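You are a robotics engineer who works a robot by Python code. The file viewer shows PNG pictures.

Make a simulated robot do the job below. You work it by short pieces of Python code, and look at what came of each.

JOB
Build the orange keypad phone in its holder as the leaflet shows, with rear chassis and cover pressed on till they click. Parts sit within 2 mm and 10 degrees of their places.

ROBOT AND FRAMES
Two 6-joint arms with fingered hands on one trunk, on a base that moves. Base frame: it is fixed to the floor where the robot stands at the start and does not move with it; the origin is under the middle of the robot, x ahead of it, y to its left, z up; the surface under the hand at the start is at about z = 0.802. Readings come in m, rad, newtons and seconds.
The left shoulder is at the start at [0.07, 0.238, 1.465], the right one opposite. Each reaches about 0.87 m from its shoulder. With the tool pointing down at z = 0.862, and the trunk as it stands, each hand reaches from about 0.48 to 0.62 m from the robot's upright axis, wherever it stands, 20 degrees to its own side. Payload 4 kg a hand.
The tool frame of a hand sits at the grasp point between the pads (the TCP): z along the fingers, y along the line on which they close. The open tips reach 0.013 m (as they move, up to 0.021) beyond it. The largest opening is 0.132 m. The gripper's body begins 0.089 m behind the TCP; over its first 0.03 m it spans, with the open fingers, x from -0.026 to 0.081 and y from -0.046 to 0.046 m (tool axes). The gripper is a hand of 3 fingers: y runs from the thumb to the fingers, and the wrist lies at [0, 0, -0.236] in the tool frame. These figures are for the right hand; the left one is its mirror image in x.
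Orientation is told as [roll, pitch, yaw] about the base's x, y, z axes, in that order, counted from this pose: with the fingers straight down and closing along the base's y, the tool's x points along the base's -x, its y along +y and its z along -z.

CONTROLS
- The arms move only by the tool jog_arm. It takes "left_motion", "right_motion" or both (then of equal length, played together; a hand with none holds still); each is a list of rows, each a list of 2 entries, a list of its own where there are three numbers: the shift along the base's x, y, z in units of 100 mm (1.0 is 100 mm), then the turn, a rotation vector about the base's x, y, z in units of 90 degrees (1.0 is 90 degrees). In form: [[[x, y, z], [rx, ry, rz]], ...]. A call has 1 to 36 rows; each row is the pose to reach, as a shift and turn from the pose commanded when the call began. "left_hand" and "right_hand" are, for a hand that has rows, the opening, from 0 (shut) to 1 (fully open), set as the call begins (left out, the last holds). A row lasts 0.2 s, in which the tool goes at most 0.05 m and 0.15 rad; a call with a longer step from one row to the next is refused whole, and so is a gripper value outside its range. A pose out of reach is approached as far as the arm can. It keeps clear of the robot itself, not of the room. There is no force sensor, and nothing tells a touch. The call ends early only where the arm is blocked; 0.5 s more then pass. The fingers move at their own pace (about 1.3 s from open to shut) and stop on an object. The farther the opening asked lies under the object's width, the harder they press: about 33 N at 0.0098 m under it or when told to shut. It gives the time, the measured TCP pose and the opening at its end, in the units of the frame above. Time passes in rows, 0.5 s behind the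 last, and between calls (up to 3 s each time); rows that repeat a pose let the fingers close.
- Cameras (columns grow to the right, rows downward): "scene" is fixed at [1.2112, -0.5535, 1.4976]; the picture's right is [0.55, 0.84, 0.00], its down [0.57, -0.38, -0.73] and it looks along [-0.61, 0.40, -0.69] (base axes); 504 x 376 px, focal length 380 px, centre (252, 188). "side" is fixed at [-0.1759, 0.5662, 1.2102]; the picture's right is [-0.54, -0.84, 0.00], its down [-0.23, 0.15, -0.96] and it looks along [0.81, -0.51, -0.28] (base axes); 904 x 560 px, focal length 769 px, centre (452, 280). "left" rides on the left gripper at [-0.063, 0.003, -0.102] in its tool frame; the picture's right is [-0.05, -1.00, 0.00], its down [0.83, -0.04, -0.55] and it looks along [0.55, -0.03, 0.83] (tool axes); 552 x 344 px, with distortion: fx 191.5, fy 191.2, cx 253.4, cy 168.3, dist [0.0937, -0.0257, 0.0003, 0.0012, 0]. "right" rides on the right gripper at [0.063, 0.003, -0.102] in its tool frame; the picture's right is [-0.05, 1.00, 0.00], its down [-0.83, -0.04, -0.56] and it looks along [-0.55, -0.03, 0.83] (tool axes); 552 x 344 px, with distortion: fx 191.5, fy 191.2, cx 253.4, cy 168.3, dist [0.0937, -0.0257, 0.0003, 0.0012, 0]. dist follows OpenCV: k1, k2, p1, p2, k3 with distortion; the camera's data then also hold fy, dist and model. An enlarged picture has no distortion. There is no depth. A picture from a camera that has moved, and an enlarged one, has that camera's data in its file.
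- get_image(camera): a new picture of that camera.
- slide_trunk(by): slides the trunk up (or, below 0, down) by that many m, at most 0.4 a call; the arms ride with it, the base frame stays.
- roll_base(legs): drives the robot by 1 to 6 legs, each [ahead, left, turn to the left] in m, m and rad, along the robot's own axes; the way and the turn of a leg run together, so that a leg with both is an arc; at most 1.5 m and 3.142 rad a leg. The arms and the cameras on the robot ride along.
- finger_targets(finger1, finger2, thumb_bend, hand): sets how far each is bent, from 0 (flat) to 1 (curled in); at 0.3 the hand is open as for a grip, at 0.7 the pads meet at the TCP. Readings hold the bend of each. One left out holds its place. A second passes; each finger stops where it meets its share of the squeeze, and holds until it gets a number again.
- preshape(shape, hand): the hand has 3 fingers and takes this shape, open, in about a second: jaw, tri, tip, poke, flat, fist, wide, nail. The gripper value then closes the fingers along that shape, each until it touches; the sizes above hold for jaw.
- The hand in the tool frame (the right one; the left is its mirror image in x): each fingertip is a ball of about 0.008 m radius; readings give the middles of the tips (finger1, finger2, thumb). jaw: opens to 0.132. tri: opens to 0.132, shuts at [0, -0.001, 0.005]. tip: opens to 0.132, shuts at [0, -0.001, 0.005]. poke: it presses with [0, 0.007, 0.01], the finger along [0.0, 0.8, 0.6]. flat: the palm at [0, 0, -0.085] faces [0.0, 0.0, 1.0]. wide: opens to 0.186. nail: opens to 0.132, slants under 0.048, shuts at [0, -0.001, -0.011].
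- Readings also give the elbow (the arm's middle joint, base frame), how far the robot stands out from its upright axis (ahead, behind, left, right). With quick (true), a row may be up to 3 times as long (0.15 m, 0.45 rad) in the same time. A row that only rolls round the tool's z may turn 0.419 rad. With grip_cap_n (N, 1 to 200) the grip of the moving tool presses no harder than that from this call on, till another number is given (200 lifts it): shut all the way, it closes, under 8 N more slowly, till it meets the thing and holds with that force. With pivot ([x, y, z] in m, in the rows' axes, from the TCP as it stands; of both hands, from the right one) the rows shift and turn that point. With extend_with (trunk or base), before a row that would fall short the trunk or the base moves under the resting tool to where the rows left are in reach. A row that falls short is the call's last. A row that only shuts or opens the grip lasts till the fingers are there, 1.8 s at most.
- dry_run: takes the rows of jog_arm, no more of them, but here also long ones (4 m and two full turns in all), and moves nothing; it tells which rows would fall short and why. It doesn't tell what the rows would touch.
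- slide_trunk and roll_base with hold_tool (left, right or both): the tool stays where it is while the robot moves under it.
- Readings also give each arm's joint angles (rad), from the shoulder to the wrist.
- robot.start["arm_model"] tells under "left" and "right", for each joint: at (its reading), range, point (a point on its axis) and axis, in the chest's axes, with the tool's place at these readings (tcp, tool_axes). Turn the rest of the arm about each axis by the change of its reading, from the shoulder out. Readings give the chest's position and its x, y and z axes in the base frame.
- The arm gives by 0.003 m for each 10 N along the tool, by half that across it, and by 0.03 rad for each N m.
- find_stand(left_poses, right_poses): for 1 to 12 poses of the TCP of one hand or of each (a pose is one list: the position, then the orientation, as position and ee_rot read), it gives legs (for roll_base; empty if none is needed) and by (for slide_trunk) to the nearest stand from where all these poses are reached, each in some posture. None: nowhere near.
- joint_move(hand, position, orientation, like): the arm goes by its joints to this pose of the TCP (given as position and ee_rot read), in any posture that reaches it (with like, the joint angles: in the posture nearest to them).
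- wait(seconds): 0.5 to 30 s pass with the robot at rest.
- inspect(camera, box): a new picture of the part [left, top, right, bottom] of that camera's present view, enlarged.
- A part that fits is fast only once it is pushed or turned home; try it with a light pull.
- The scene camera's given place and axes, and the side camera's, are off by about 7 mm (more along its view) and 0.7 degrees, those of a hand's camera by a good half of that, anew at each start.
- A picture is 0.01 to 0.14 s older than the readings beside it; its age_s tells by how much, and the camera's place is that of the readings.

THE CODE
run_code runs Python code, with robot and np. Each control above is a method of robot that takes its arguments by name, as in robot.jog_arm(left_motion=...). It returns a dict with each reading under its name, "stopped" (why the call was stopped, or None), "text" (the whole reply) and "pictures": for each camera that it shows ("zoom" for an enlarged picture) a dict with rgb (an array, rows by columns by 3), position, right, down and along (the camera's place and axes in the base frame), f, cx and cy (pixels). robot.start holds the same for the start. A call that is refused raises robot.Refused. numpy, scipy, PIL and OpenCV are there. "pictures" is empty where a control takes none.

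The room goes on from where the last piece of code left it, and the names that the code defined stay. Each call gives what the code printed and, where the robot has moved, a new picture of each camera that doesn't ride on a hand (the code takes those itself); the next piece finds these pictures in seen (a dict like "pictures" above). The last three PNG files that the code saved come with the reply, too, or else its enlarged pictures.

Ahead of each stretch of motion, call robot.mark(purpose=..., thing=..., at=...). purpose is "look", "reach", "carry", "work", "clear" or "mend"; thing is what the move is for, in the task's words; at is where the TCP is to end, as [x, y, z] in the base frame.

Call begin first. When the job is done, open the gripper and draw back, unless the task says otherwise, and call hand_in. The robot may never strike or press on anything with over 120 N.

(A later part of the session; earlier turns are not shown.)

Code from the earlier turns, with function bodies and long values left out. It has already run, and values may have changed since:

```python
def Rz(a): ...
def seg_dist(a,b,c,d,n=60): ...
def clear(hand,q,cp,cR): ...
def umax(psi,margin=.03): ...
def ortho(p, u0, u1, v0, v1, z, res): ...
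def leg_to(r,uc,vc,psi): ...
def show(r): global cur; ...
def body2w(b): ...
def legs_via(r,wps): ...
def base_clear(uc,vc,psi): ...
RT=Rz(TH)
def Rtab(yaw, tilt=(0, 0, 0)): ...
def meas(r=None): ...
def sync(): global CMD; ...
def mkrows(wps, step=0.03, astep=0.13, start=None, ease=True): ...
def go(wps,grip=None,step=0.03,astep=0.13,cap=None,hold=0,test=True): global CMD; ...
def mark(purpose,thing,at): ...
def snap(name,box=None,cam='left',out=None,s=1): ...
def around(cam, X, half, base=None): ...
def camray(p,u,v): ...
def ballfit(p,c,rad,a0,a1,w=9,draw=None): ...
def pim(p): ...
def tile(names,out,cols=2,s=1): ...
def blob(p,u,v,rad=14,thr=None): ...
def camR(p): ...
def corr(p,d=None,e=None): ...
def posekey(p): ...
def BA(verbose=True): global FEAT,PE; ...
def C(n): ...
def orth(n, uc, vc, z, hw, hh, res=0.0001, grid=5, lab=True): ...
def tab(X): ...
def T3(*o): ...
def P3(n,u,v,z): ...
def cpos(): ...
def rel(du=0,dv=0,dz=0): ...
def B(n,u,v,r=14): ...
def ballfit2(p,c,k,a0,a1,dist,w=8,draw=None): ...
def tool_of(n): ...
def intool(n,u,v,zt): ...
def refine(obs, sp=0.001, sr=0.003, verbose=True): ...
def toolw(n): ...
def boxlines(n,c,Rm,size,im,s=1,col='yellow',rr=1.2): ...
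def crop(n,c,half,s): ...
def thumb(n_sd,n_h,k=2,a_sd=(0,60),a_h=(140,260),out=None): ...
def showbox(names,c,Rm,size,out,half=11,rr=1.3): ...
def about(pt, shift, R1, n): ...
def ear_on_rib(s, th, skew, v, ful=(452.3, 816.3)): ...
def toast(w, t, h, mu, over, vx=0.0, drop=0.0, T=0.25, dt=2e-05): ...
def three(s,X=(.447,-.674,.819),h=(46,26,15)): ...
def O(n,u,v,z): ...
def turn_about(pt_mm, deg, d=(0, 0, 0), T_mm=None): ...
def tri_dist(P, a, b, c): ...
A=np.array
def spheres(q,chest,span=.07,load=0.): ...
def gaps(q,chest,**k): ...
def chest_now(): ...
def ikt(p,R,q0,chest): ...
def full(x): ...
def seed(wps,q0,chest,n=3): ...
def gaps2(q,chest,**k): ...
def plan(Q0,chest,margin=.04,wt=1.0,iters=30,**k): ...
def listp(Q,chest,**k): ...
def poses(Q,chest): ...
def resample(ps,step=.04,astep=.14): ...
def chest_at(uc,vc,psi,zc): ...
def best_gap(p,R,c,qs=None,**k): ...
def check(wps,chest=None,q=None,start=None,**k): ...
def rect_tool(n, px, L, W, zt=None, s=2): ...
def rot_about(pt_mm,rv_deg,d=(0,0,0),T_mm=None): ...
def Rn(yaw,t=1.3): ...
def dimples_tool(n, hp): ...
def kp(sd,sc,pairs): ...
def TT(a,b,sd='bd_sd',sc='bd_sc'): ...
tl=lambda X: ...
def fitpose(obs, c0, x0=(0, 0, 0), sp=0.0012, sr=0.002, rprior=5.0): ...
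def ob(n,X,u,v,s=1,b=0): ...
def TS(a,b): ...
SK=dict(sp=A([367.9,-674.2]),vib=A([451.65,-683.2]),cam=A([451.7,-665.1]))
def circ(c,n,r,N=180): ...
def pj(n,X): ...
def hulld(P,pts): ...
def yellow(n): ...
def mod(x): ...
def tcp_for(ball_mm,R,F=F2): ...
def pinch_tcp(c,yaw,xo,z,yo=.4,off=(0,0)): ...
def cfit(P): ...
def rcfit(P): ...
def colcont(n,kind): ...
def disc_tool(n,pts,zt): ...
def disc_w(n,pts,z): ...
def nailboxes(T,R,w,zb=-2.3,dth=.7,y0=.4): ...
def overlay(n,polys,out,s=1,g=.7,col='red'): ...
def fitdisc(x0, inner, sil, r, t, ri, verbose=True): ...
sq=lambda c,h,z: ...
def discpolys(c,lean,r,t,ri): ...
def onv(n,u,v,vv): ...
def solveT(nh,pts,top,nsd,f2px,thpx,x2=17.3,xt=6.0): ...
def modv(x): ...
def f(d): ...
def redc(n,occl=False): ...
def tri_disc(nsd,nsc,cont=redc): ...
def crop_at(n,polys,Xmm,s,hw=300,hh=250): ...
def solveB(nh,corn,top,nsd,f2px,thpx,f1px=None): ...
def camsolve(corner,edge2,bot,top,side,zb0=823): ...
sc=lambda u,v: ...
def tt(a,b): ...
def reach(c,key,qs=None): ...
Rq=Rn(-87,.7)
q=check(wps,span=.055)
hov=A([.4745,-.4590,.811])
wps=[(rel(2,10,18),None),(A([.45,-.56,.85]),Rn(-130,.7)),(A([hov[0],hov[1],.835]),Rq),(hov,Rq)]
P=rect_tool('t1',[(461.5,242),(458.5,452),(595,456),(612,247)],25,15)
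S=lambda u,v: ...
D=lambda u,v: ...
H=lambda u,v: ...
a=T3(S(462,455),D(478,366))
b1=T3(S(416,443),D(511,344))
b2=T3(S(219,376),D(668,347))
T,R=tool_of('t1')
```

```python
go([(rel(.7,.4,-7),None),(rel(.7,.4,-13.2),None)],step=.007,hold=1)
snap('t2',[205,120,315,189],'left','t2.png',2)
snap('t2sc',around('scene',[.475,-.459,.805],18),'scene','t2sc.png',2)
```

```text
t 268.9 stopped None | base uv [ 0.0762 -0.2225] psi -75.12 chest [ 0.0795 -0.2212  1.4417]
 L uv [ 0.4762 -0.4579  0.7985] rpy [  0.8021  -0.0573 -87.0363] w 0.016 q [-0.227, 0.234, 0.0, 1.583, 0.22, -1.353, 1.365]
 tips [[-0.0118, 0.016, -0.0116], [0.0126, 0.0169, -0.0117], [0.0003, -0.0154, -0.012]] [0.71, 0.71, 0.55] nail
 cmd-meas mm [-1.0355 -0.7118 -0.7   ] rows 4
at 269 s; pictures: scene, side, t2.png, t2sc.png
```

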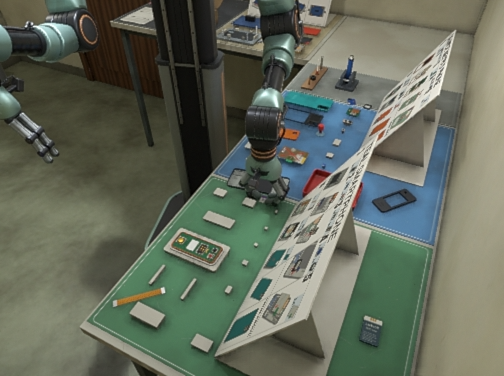

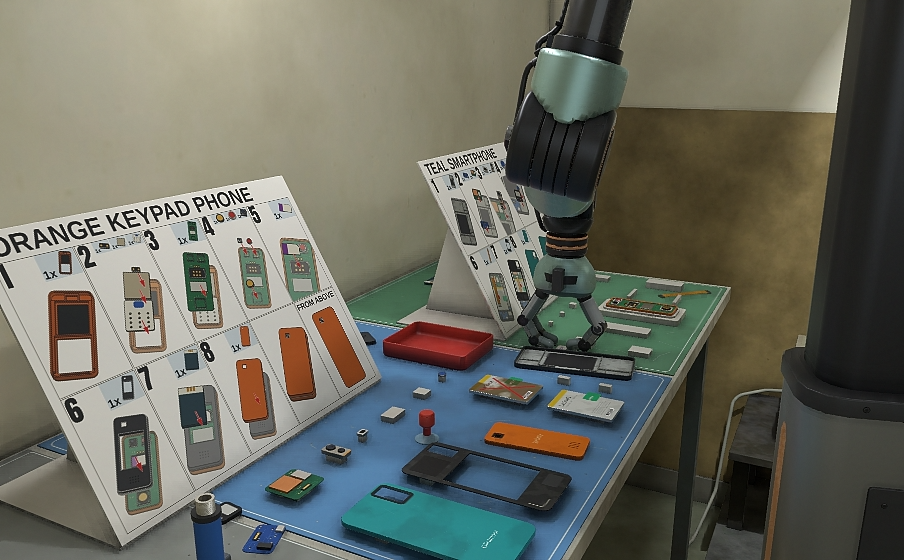

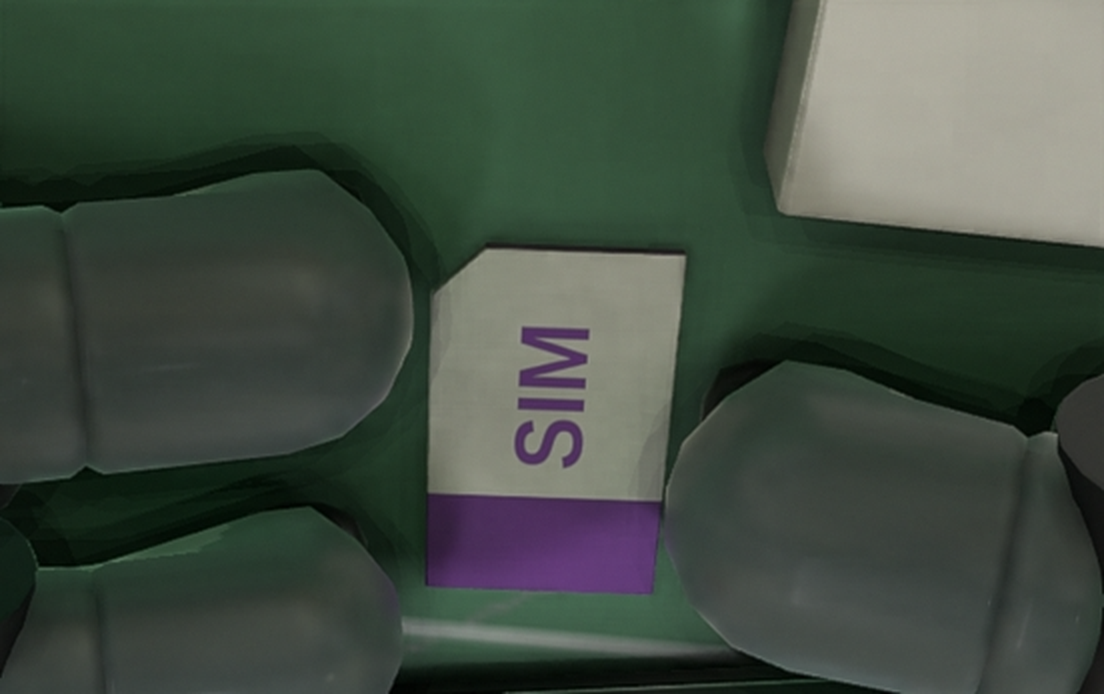

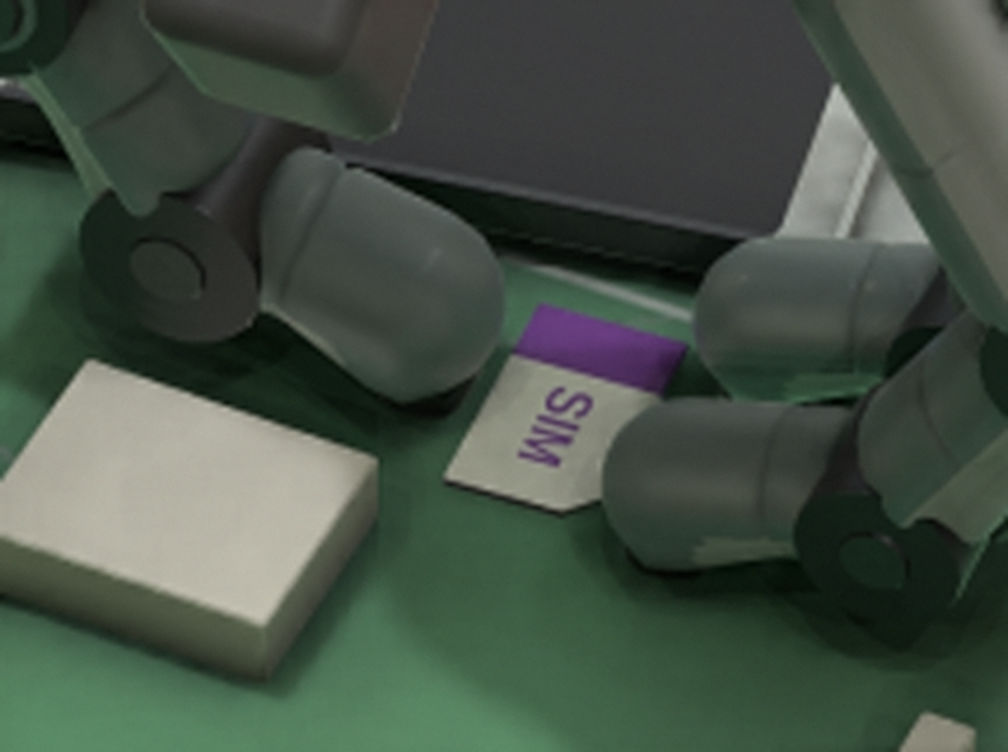

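```python
P=rect_tool('t2',[(431.5,246),(426.5,585),(654,594),(686,255)],25,15)
print(P.round(2))
refine([('t2',[468.3,-471.6,802.65],686/2,255/2),('t2',[481.47,-445.86,802.65],426.5/2,585/2),('t2',[466.67,-446.93,802.65],654/2,594/2),('t2',[464.45,-477.9,809.3],779/2,211/2)])
T,R=tool_of('t2'); print('tool',RT.T@T*1000,cpos()*1000)
snap('t2sd',around('side',[.475,-.459,.806],35),'side','t2sd.png',1)
```

```text
centre [ 0.2  -0.87 -2.31] size 24.96 15.06 len axis -91.07 wid axis 179.66
[[-12.21   6.88  -2.31]
 [ 12.69   6.44  -2.31]
 [ 12.66  -8.64  -2.31]
 [-12.36  -8.16  -2.31]]
pose fix [ 0.1  -0.93 -0.58] [-0.05 -0.05 -0.11] res [-0.6 -0.5 -0.   0.4 -0.8 -0.9  1.3  0.7]
tool [ 475.5653 -457.4029  800.0751] [ 475.2 -458.6  797.8]
at 269 s; pictures: t2sd.png
```

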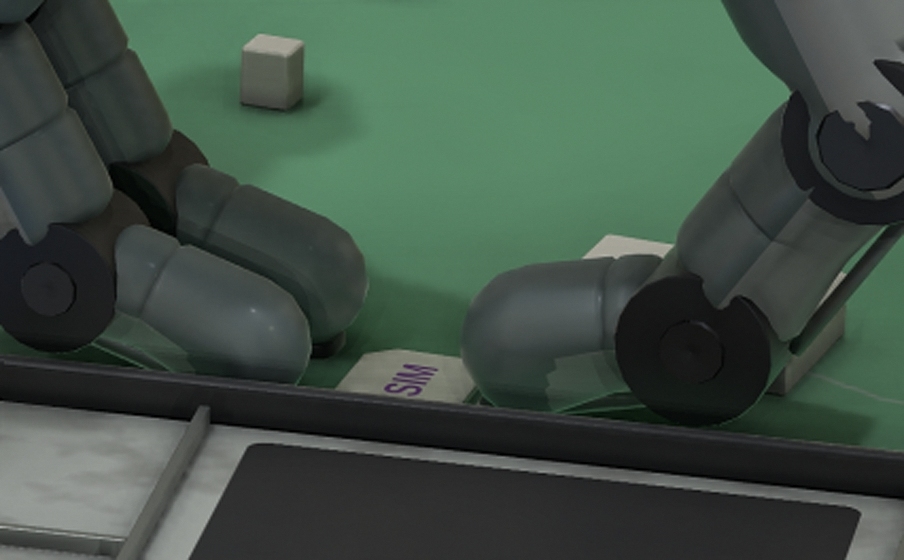

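```python
go([(rel(-.5,0,-1.1),None)],hold=1)
snap('t3',[205,120,315,189],'left','t3.png',2)
go([(rel(0,0,0),None)],grip=.055,cap=2.5,hold=3)
snap('t4',[205,120,315,189],'left','t4.png',2)
snap('t4sc',around('scene',[.475,-.459,.805],18),'scene','t4sc.png',2)
```

```text
t 269.6 stopped None | base uv [ 0.0762 -0.2225] psi -75.12 chest [ 0.0795 -0.2208  1.4418]
 L uv [ 0.4758 -0.4581  0.7982] rpy [  0.6875   0.     -87.2082] w 0.0159 q [-0.225, 0.23, 0.0, 1.581, 0.216, -1.351, 1.365]
 tips [[-0.0118, 0.016, -0.0116], [0.0126, 0.0169, -0.0117], [0.0003, -0.0154, -0.012]] [0.71, 0.71, 0.55] nail
 cmd-meas mm [-1.0737 -0.5202 -1.5   ] rows 2
t 270.9 stopped None | base uv [ 0.0762 -0.2225] psi -75.12 chest [ 0.0791 -0.221   1.4417]
 L uv [ 0.4721 -0.4576  0.7983] rpy [  0.6875   0.     -87.2082] w 0.0128 q [-0.225, 0.23, 0.0, 1.581, 0.218, -1.351, 1.365]
 tips [[-0.013, 0.0141, -0.0106], [0.0118, 0.0136, -0.0115], [-0.0002, -0.0153, -0.0123]] [0.72, 0.72, 0.56] nail
 cmd-meas mm [ 2.5655 -1.0459 -1.6   ] rows 4
at 271 s; pictures: scene, side, t3.png, t4.png, t4sc.png
```

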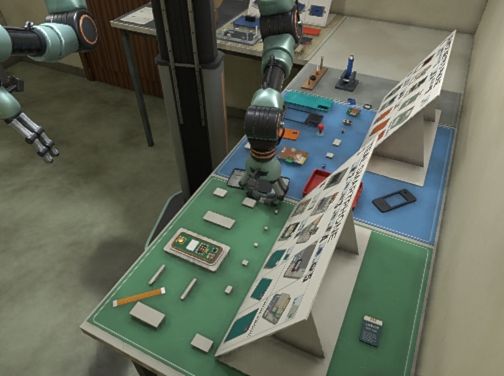

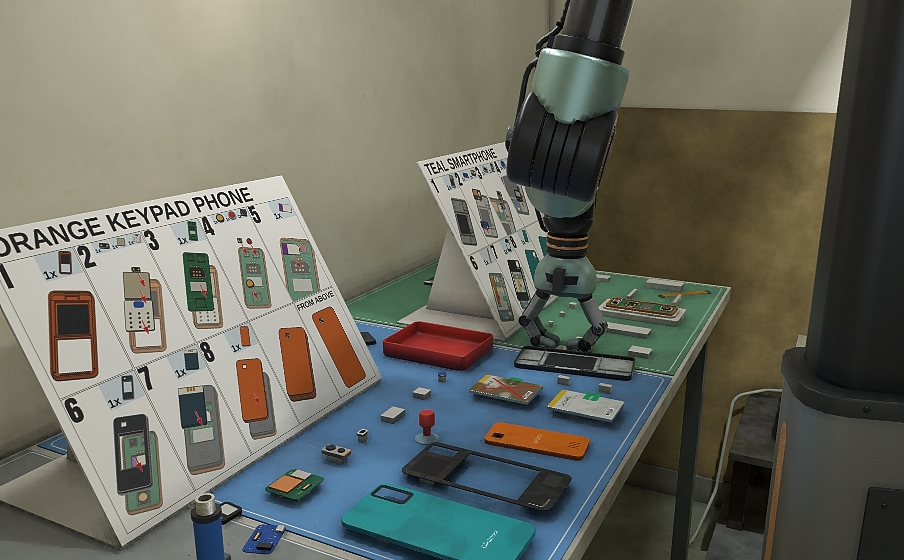

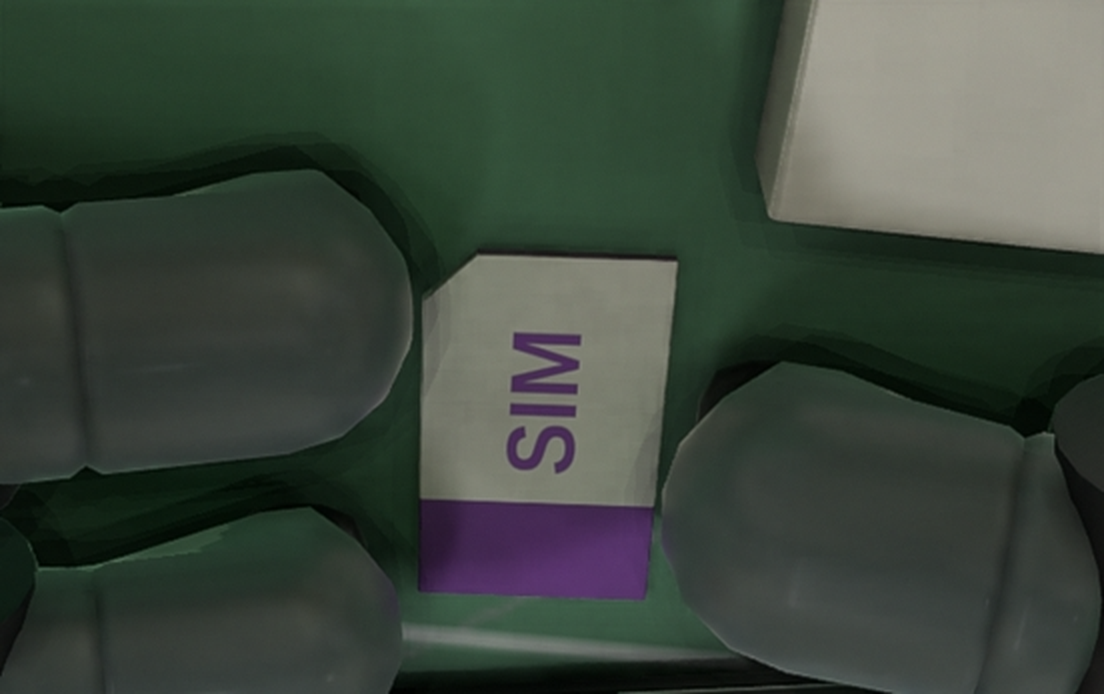

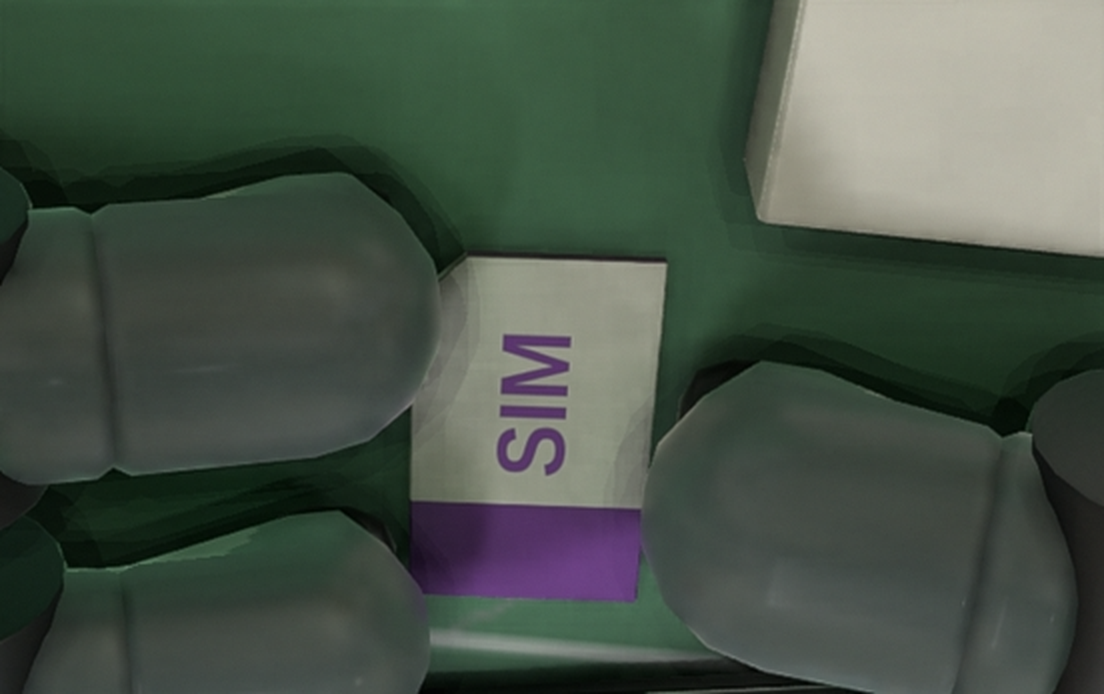

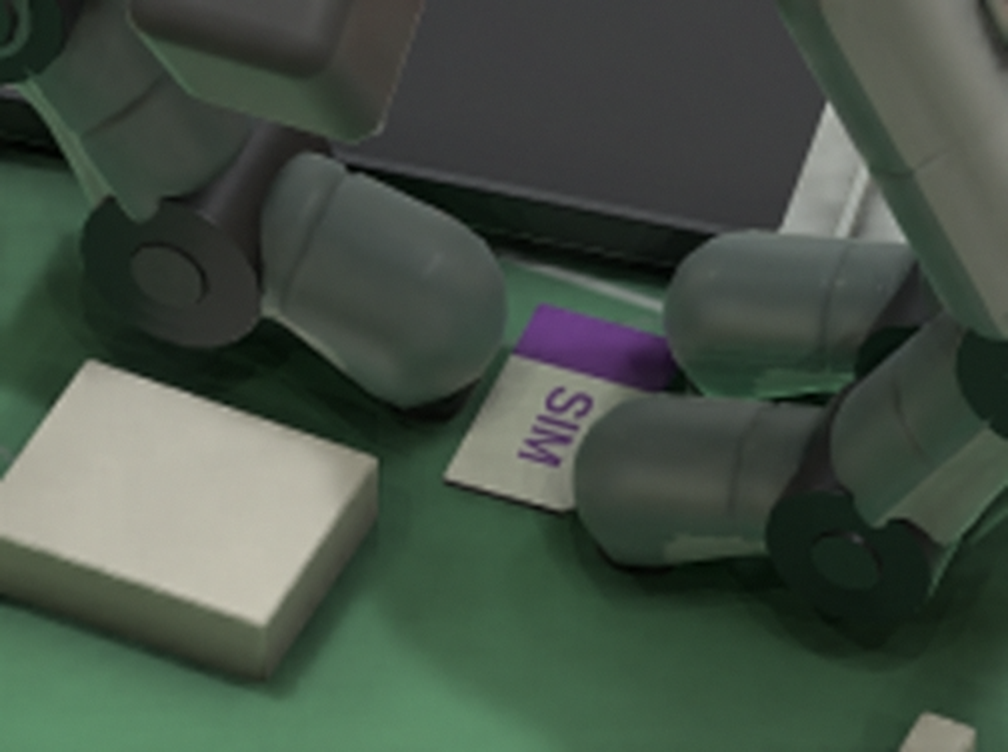

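```python
T=A([473.8,-459.4,811.5]); Rt=RT.T@Rq
def nailbox(T,Rt,x0,x1,y0,y1,z): return A([T+Rt@A(p) for p in [(x0,y0,z),(x1,y0,z),(x1,y1,z),(x0,y1,z)]])
polys=[nailbox(T,Rt,6.7,17.3,11.0,20,-2.7),nailbox(T,Rt,-6.7,-17.3,11.0,20,-2.7),nailbox(T,Rt,-6,6,-10.3,-19.3,-2.7)]
im=overlay('t1sd',polys,None,s=4,g=.55).crop((1150,1050,2250,1500)); im.save('prof.png')
snap('t4sd',around('side',[.475,-.459,.806],22),'side','t4sd.png',1)
```

```text
at 271 s; pictures: prof.png, t4sd.png
```

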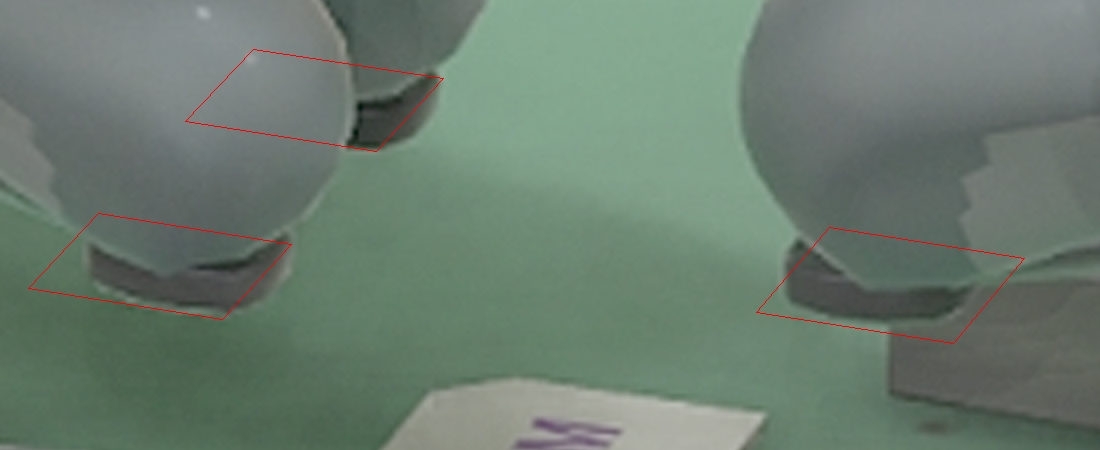

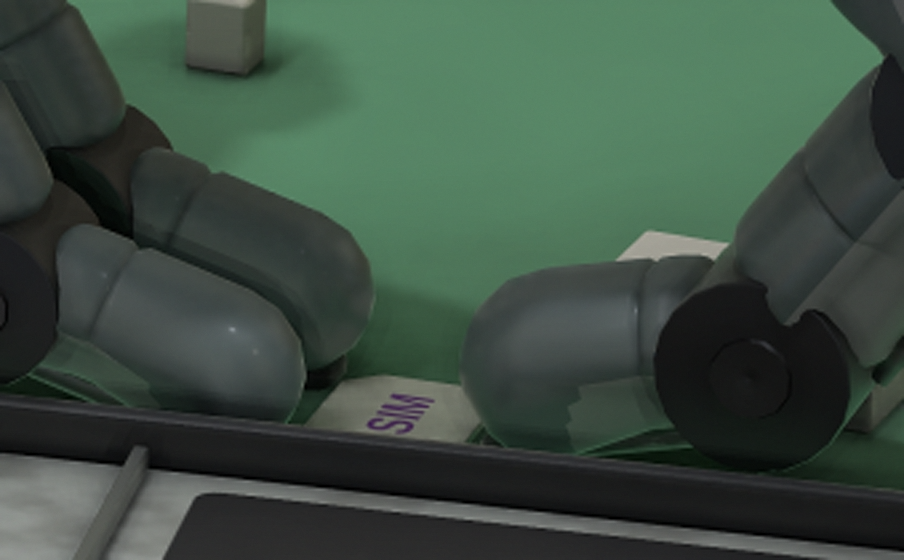

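```python
go([(rel(0,0,.3),None)],grip=.055,cap=4.5,hold=2)
snap('t5',[205,120,315,189],'left','t5.png',2)
snap('t5sd',around('side',[.475,-.459,.806],22),'side','t5sd.png',1)
```

```text
t 272.4 stopped None | base uv [ 0.0762 -0.2225] psi -75.00 chest [ 0.0792 -0.2205  1.4418]
 L uv [ 0.4722 -0.4581  0.7978] rpy [  0.6875   0.     -87.2082] w 0.0117 q [-0.222, 0.229, 0.0, 1.578, 0.215, -1.349, 1.363]
 tips [[-0.0131, 0.0133, -0.0118], [0.0123, 0.0127, -0.0124], [0.0001, -0.0146, -0.0129]] [0.72, 0.72, 0.57] nail
 cmd-meas mm [ 2.5109 -0.5489 -0.8   ] rows 3
at 272 s; pictures: scene, side, t5.png, t5sd.png
```

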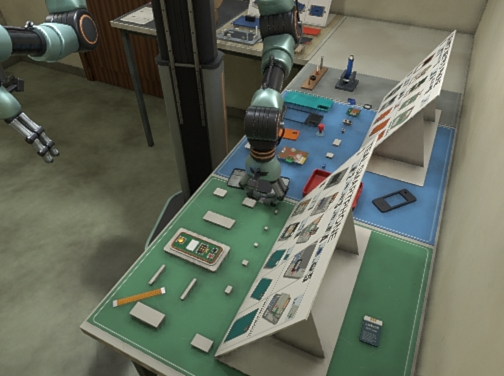

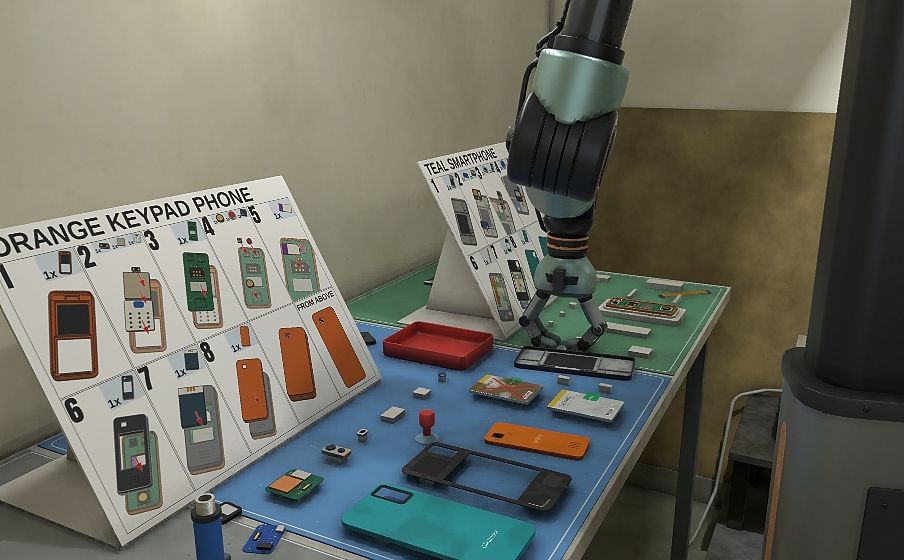

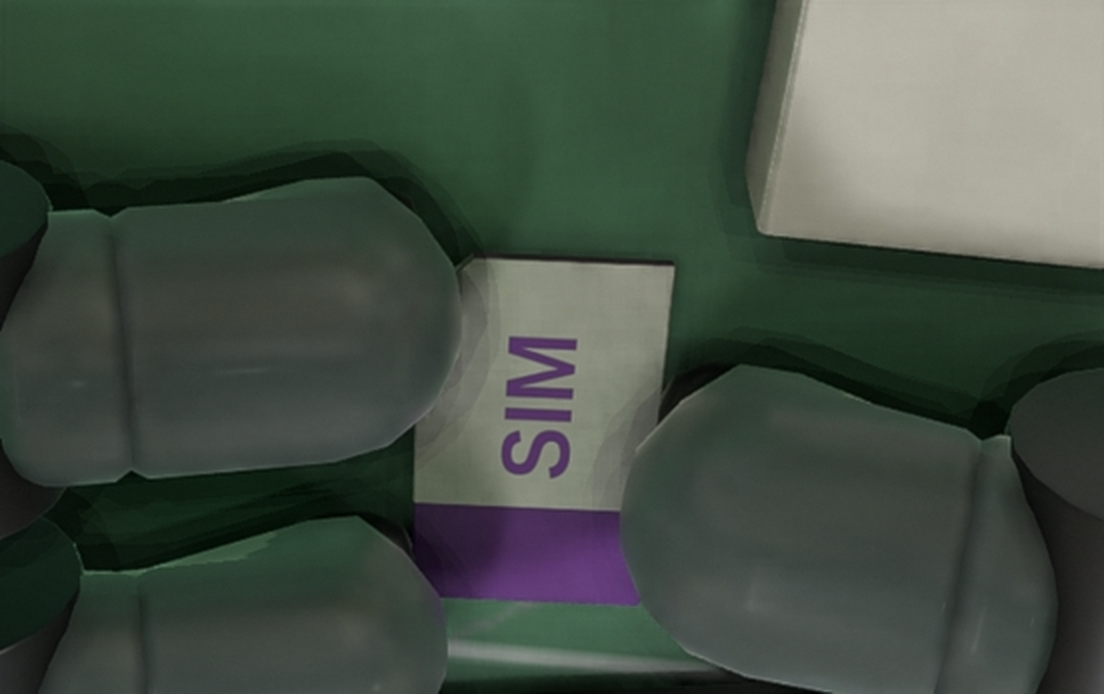

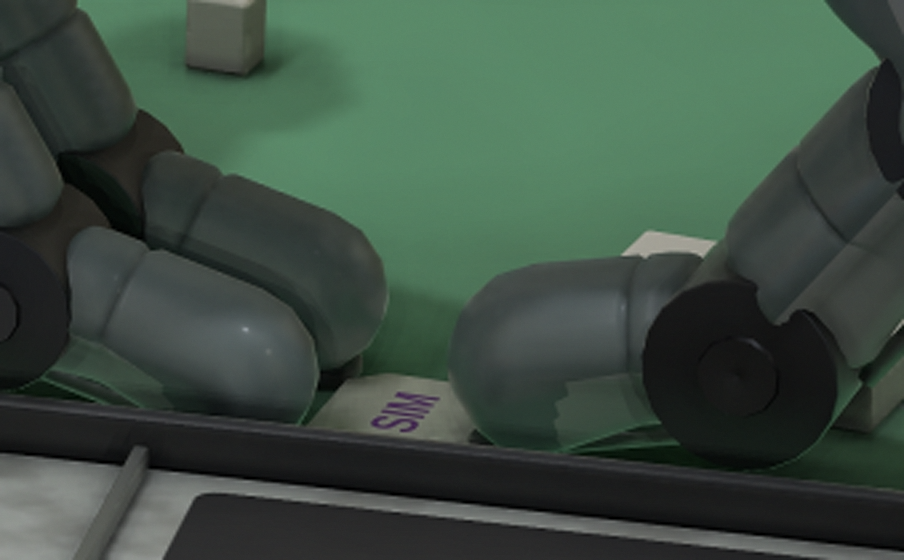

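```python
P=rect_tool('t5',[(420,257),(414,598),(641,606),(674,267)],25,15)
mark('carry','SIM card',[.424,-.674,.816])
go([(rel(0,0,4),None),(rel(0,0,11),None),(rel(0,-1,19),None)],step=.009,cap=3)
snap('t6',[220,135,300,185],'left','t6.png',2)
snap('t6sd',around('side',[.475,-.459,.822],22),'side','t6sd.png',1)
```

```text
centre [ 0.64 -0.11 -3.09] size 25.05 14.98 len axis -90.73 wid axis 179.65
t 273.5 stopped None | base uv [ 0.0762 -0.2225] psi -75.12 chest [ 0.0796 -0.2211  1.4417]
 L uv [ 0.4742 -0.4606  0.8169] rpy [  0.6875  -0.0573 -87.2082] w 0.0101 q [-0.236, 0.243, 0.0, 1.649, 0.225, -1.405, 1.381]
 tips [[-0.0118, 0.0131, -0.0114], [0.0119, 0.0132, -0.0104], [0.0003, -0.0128, -0.0119]] [0.72, 0.72, 0.57] nail
 cmd-meas mm [ 0.5395  1.0111 -0.9   ] rows 3
at 273 s; pictures: scene, side, t6.png, t6sd.png
```

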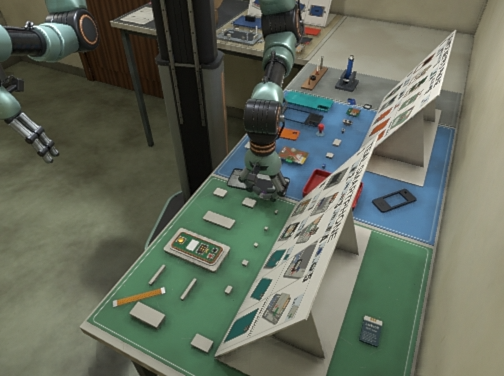

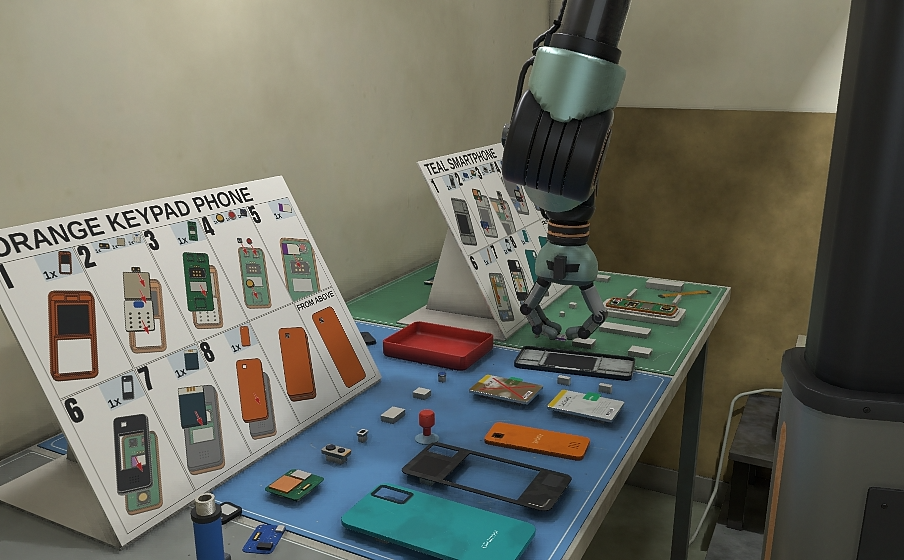

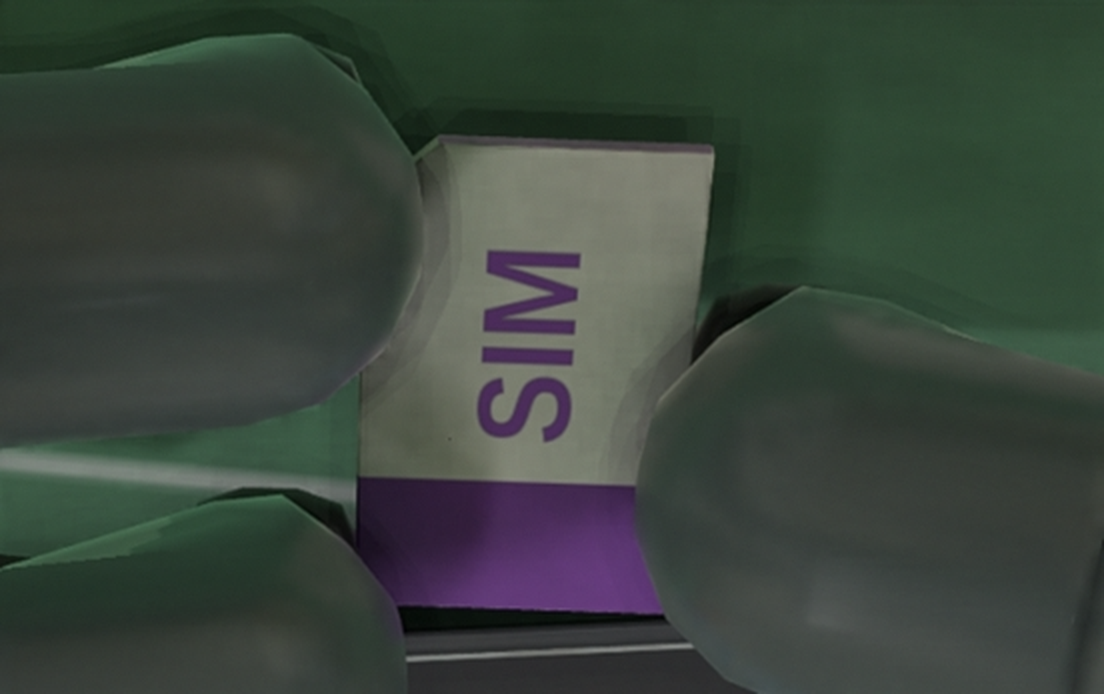

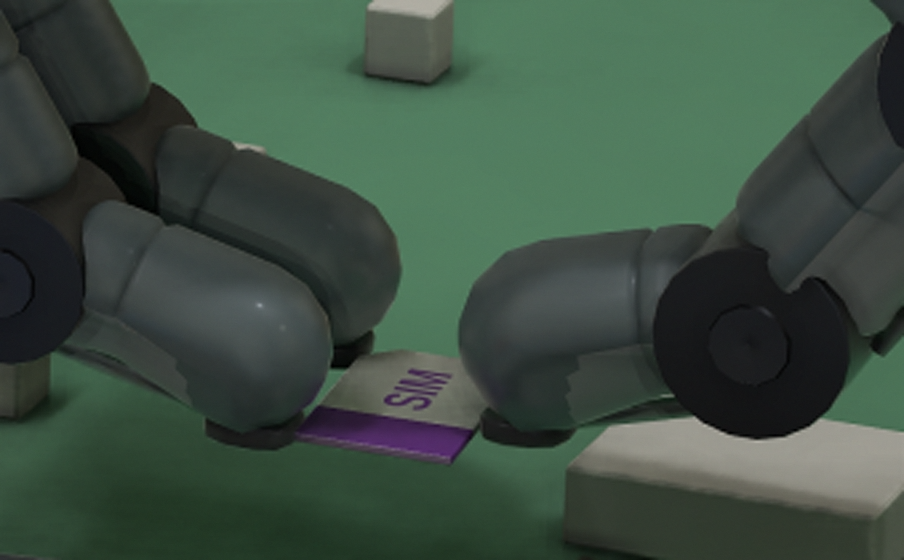

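```python
P=rect_tool('t6',[(366,141),(355,604),(668,614),(713,154)],25,15); print(P.round(2))
print(T3(('t6',713/2,154/2),('t6sd',505,362)))
print(T3(('t6',668/2,614/2),('t6sd',453,457)), T3(('t6',355/2,604/2),('t6sd',297,433)))
T,R=tool_of('t6'); print('tool',RT.T@T*1000,cpos()*1000)
```

```text
centre [ 0.95  0.05 -1.62] size 24.92 15.10 len axis -90.51 wid axis 179.46
[[-11.45   7.67  -1.62]
 [ 13.5    7.53  -1.62]
 [ 13.33  -7.64  -1.62]
 [-11.56  -7.35  -1.62]]
(array([ 468.13, -473.36,  820.57]), array([1.35, 1.35]))
(array([ 465.6 , -448.52,  819.75]), array([0.45, 0.45])) (array([ 480.47, -447.6 ,  819.89]), array([0.26, 0.26]))
tool [ 473.4102 -461.117   817.5788] [ 474.7 -459.6  816. ]
at 273 s; pictures: none, as the robot has not moved
```

```python
Rk=Rn(-90.3,.7)
e=A([.42345,-.67405])
wps=[(A([.469,-.482,.827]),None),(A([.4245,-.662,.827]),Rk),(A([*e,.8225]),Rk),(A([*e,.818]),Rk)]
go(wps,step=.04,hold=1)
snap('t7',[220,135,300,185],'left','t7.png',2)
snap('t7sd',around('side',[.424,-.674,.821],20),'side','t7sd.png',1)
snap('t7sc',around('scene',[.424,-.674,.821],16),'scene','t7sc.png',2)
```

```text
t 275.5 stopped None | base uv [ 0.0762 -0.2225] psi -75.12 chest [ 0.0808 -0.2223  1.4422]
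 L uv [ 0.4223 -0.6761  0.8159] rpy [  0.7448  -0.2292 -90.4741] w 0.0092 q [0.424, -0.049, 0.0, 0.892, -0.059, -1.311, 1.337]
 tips [[-0.0118, 0.0131, -0.0114], [0.0119, 0.0132, -0.0104], [0.0003, -0.0128, -0.0119]] [0.72, 0.72, 0.57] nail
 cmd-meas mm [1.1211 2.0909 2.1   ] rows 9
at 276 s; pictures: scene, side, t7.png, t7sd.png, t7sc.png
```

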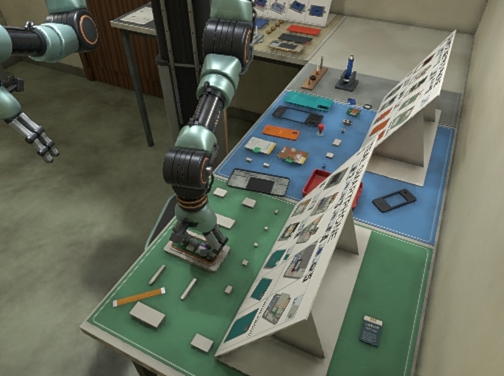

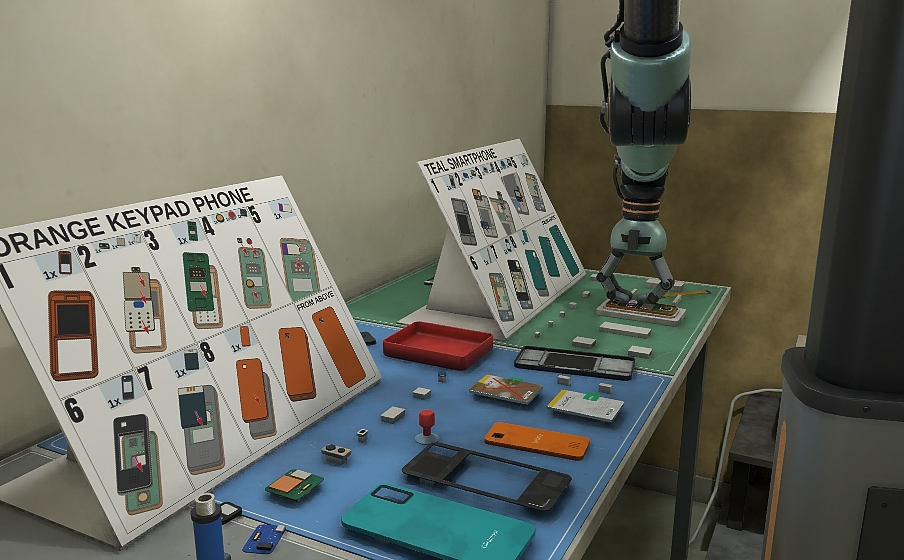

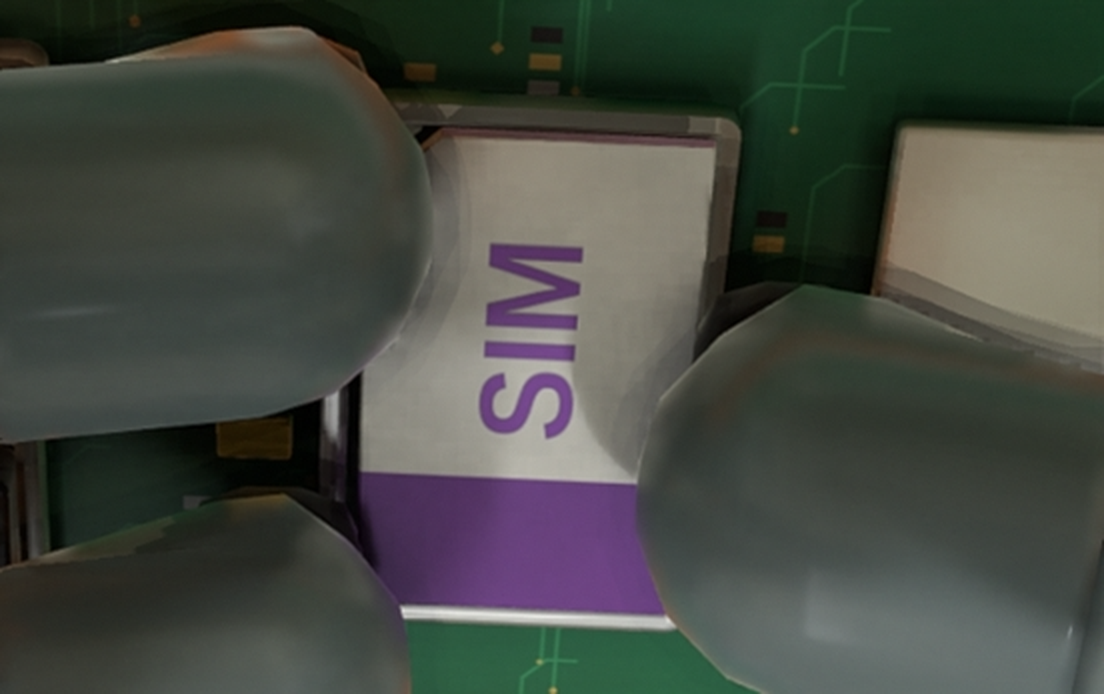

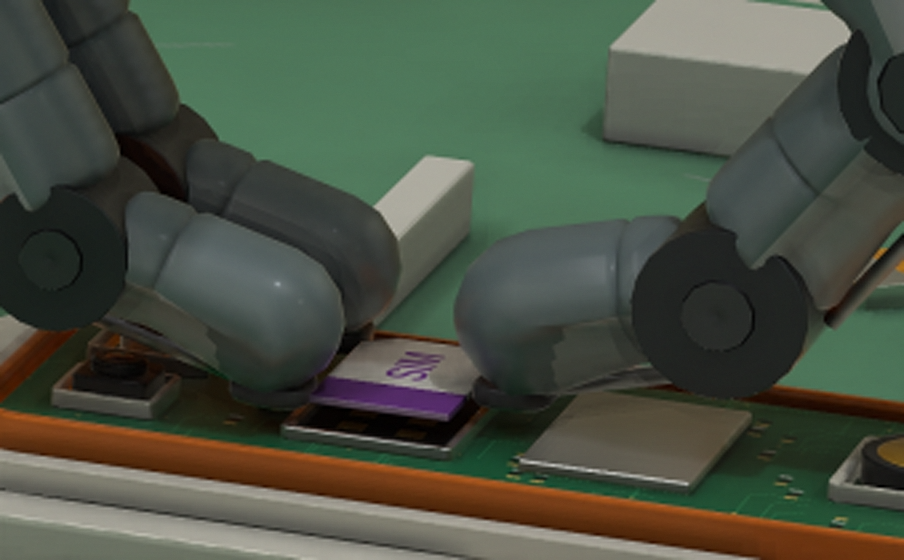

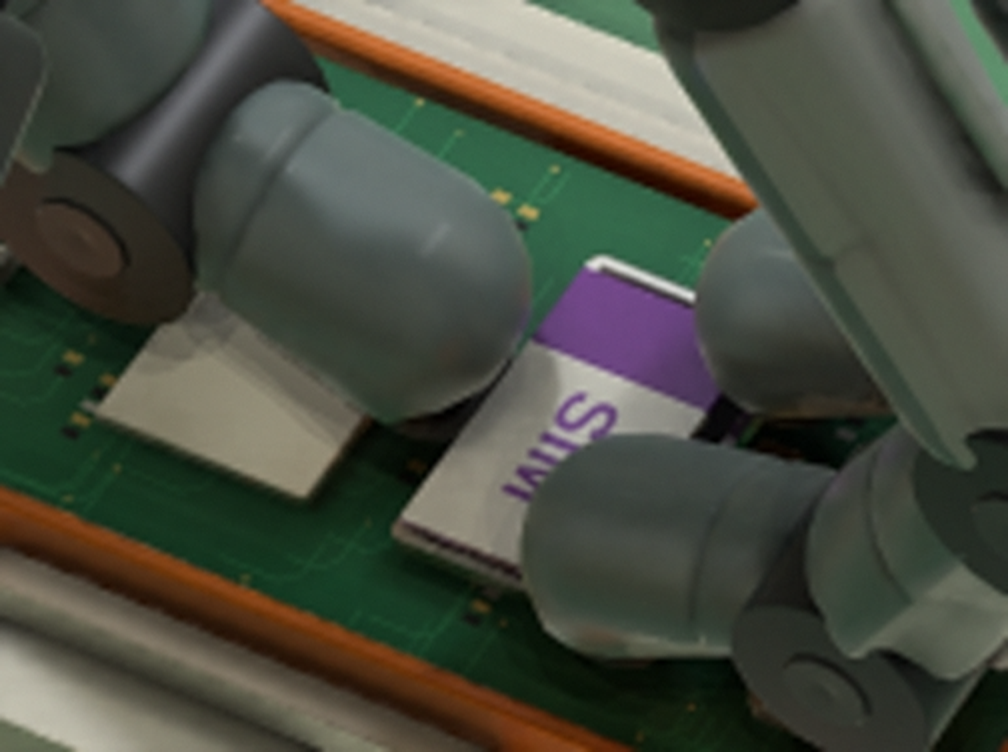

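```python
S=lambda u,v:('t7sc',u/2,v/2)
D=lambda u,v:('t7sd',u,v)
H=lambda u,v:('t7',u/2,v/2)
a=T3(S(584,266),D(455,415)); print('SIM -u+v',a)
r1=T3(S(597,260),D(446,448)); print('rim -u+v',r1)
z=a[0][2]/1000
print('SIM -u-v',P3('t7sc',397/2,519/2,z),'+u+v',P3('t7sd',311,398,z),'rim +u+v',P3('t7sd',286,429,.81845),'rim -u-v',P3('t7sc',397/2,536/2,.81845))
refine([('t7',[415.39,-688.0,818.44],728/2,128/2),('t7',a[0],668/2,613/2)])
print([P3('t7',u/2,v/2,z) for u,v in [(367,135),(356,603),(668,613),(714,148)]])
print('rim',[P3('t7',u/2,v/2,.81844) for u,v in [(728,128),(550,114),(530,617),(333,440),(718,260)]])
print('SIM 2-cam', T3(S(397,519),H(714,148)))
```

```text
SIM -u+v (array([ 415.67, -663.5 ,  821.25]), array([0.27, 0.27]))
rim -u+v (array([ 415.32, -660.85,  818.54]), array([0.18, 0.18]))
SIM -u-v [ 415.83 -688.44  821.25] +u+v [ 430.4  -662.83  821.25] rim +u+v [ 432.08 -659.81  818.45] rim -u-v [ 415.21 -688.04  818.45]
pose fix [2.24 0.44 1.6 ] [ 0.07 -0.02  0.27] res [-1.9 -0.8  1.9  1. ]
[array([ 430.83, -688.2 ,  821.25]), array([ 430.76, -663.38,  821.25]), array([ 415.86, -663.61,  821.25]), array([ 416.05, -688.35,  821.25])]
rim [array([ 415.22, -687.93,  818.44]), array([ 423.  , -688.21,  818.44]), array([ 422.28, -660.89,  818.44]), array([ 432.14, -670.77,  818.44]), array([ 415.01, -681.36,  818.44])]
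SIM 2-cam (array([ 416.1 , -688.68,  821.77]), array([0.07, 0.07]))
at 276 s; pictures: none, as the robot has not moved
```

```python
go([(rel(.5,1.3,-1.0),None)],hold=1)
snap('t8',[220,135,300,185],'left','t8.png',2)
snap('t8sd',around('side',[.424,-.674,.821],20),'side','t8sd.png',1)
snap('t8sc',around('scene',[.424,-.674,.821],16),'scene','t8sc.png',2)
```

```text
t 276.1 stopped None | base uv [ 0.0762 -0.2225] psi -75.12 chest [ 0.0808 -0.2224  1.4422]
 L uv [ 0.4234 -0.674   0.818 ] rpy [  0.7448  -0.2292 -90.4741] w 0.0092 q [0.414, -0.047, 0.0, 0.909, -0.056, -1.314, 1.335]
 tips [[-0.0118, 0.0131, -0.0114], [0.0119, 0.0132, -0.0104], [0.0003, -0.0128, -0.0119]] [0.72, 0.72, 0.57] nail
 cmd-meas mm [ 0.5715  1.2233 -1.    ] rows 2
at 276 s; pictures: scene, side, t8.png, t8sd.png, t8sc.png
```

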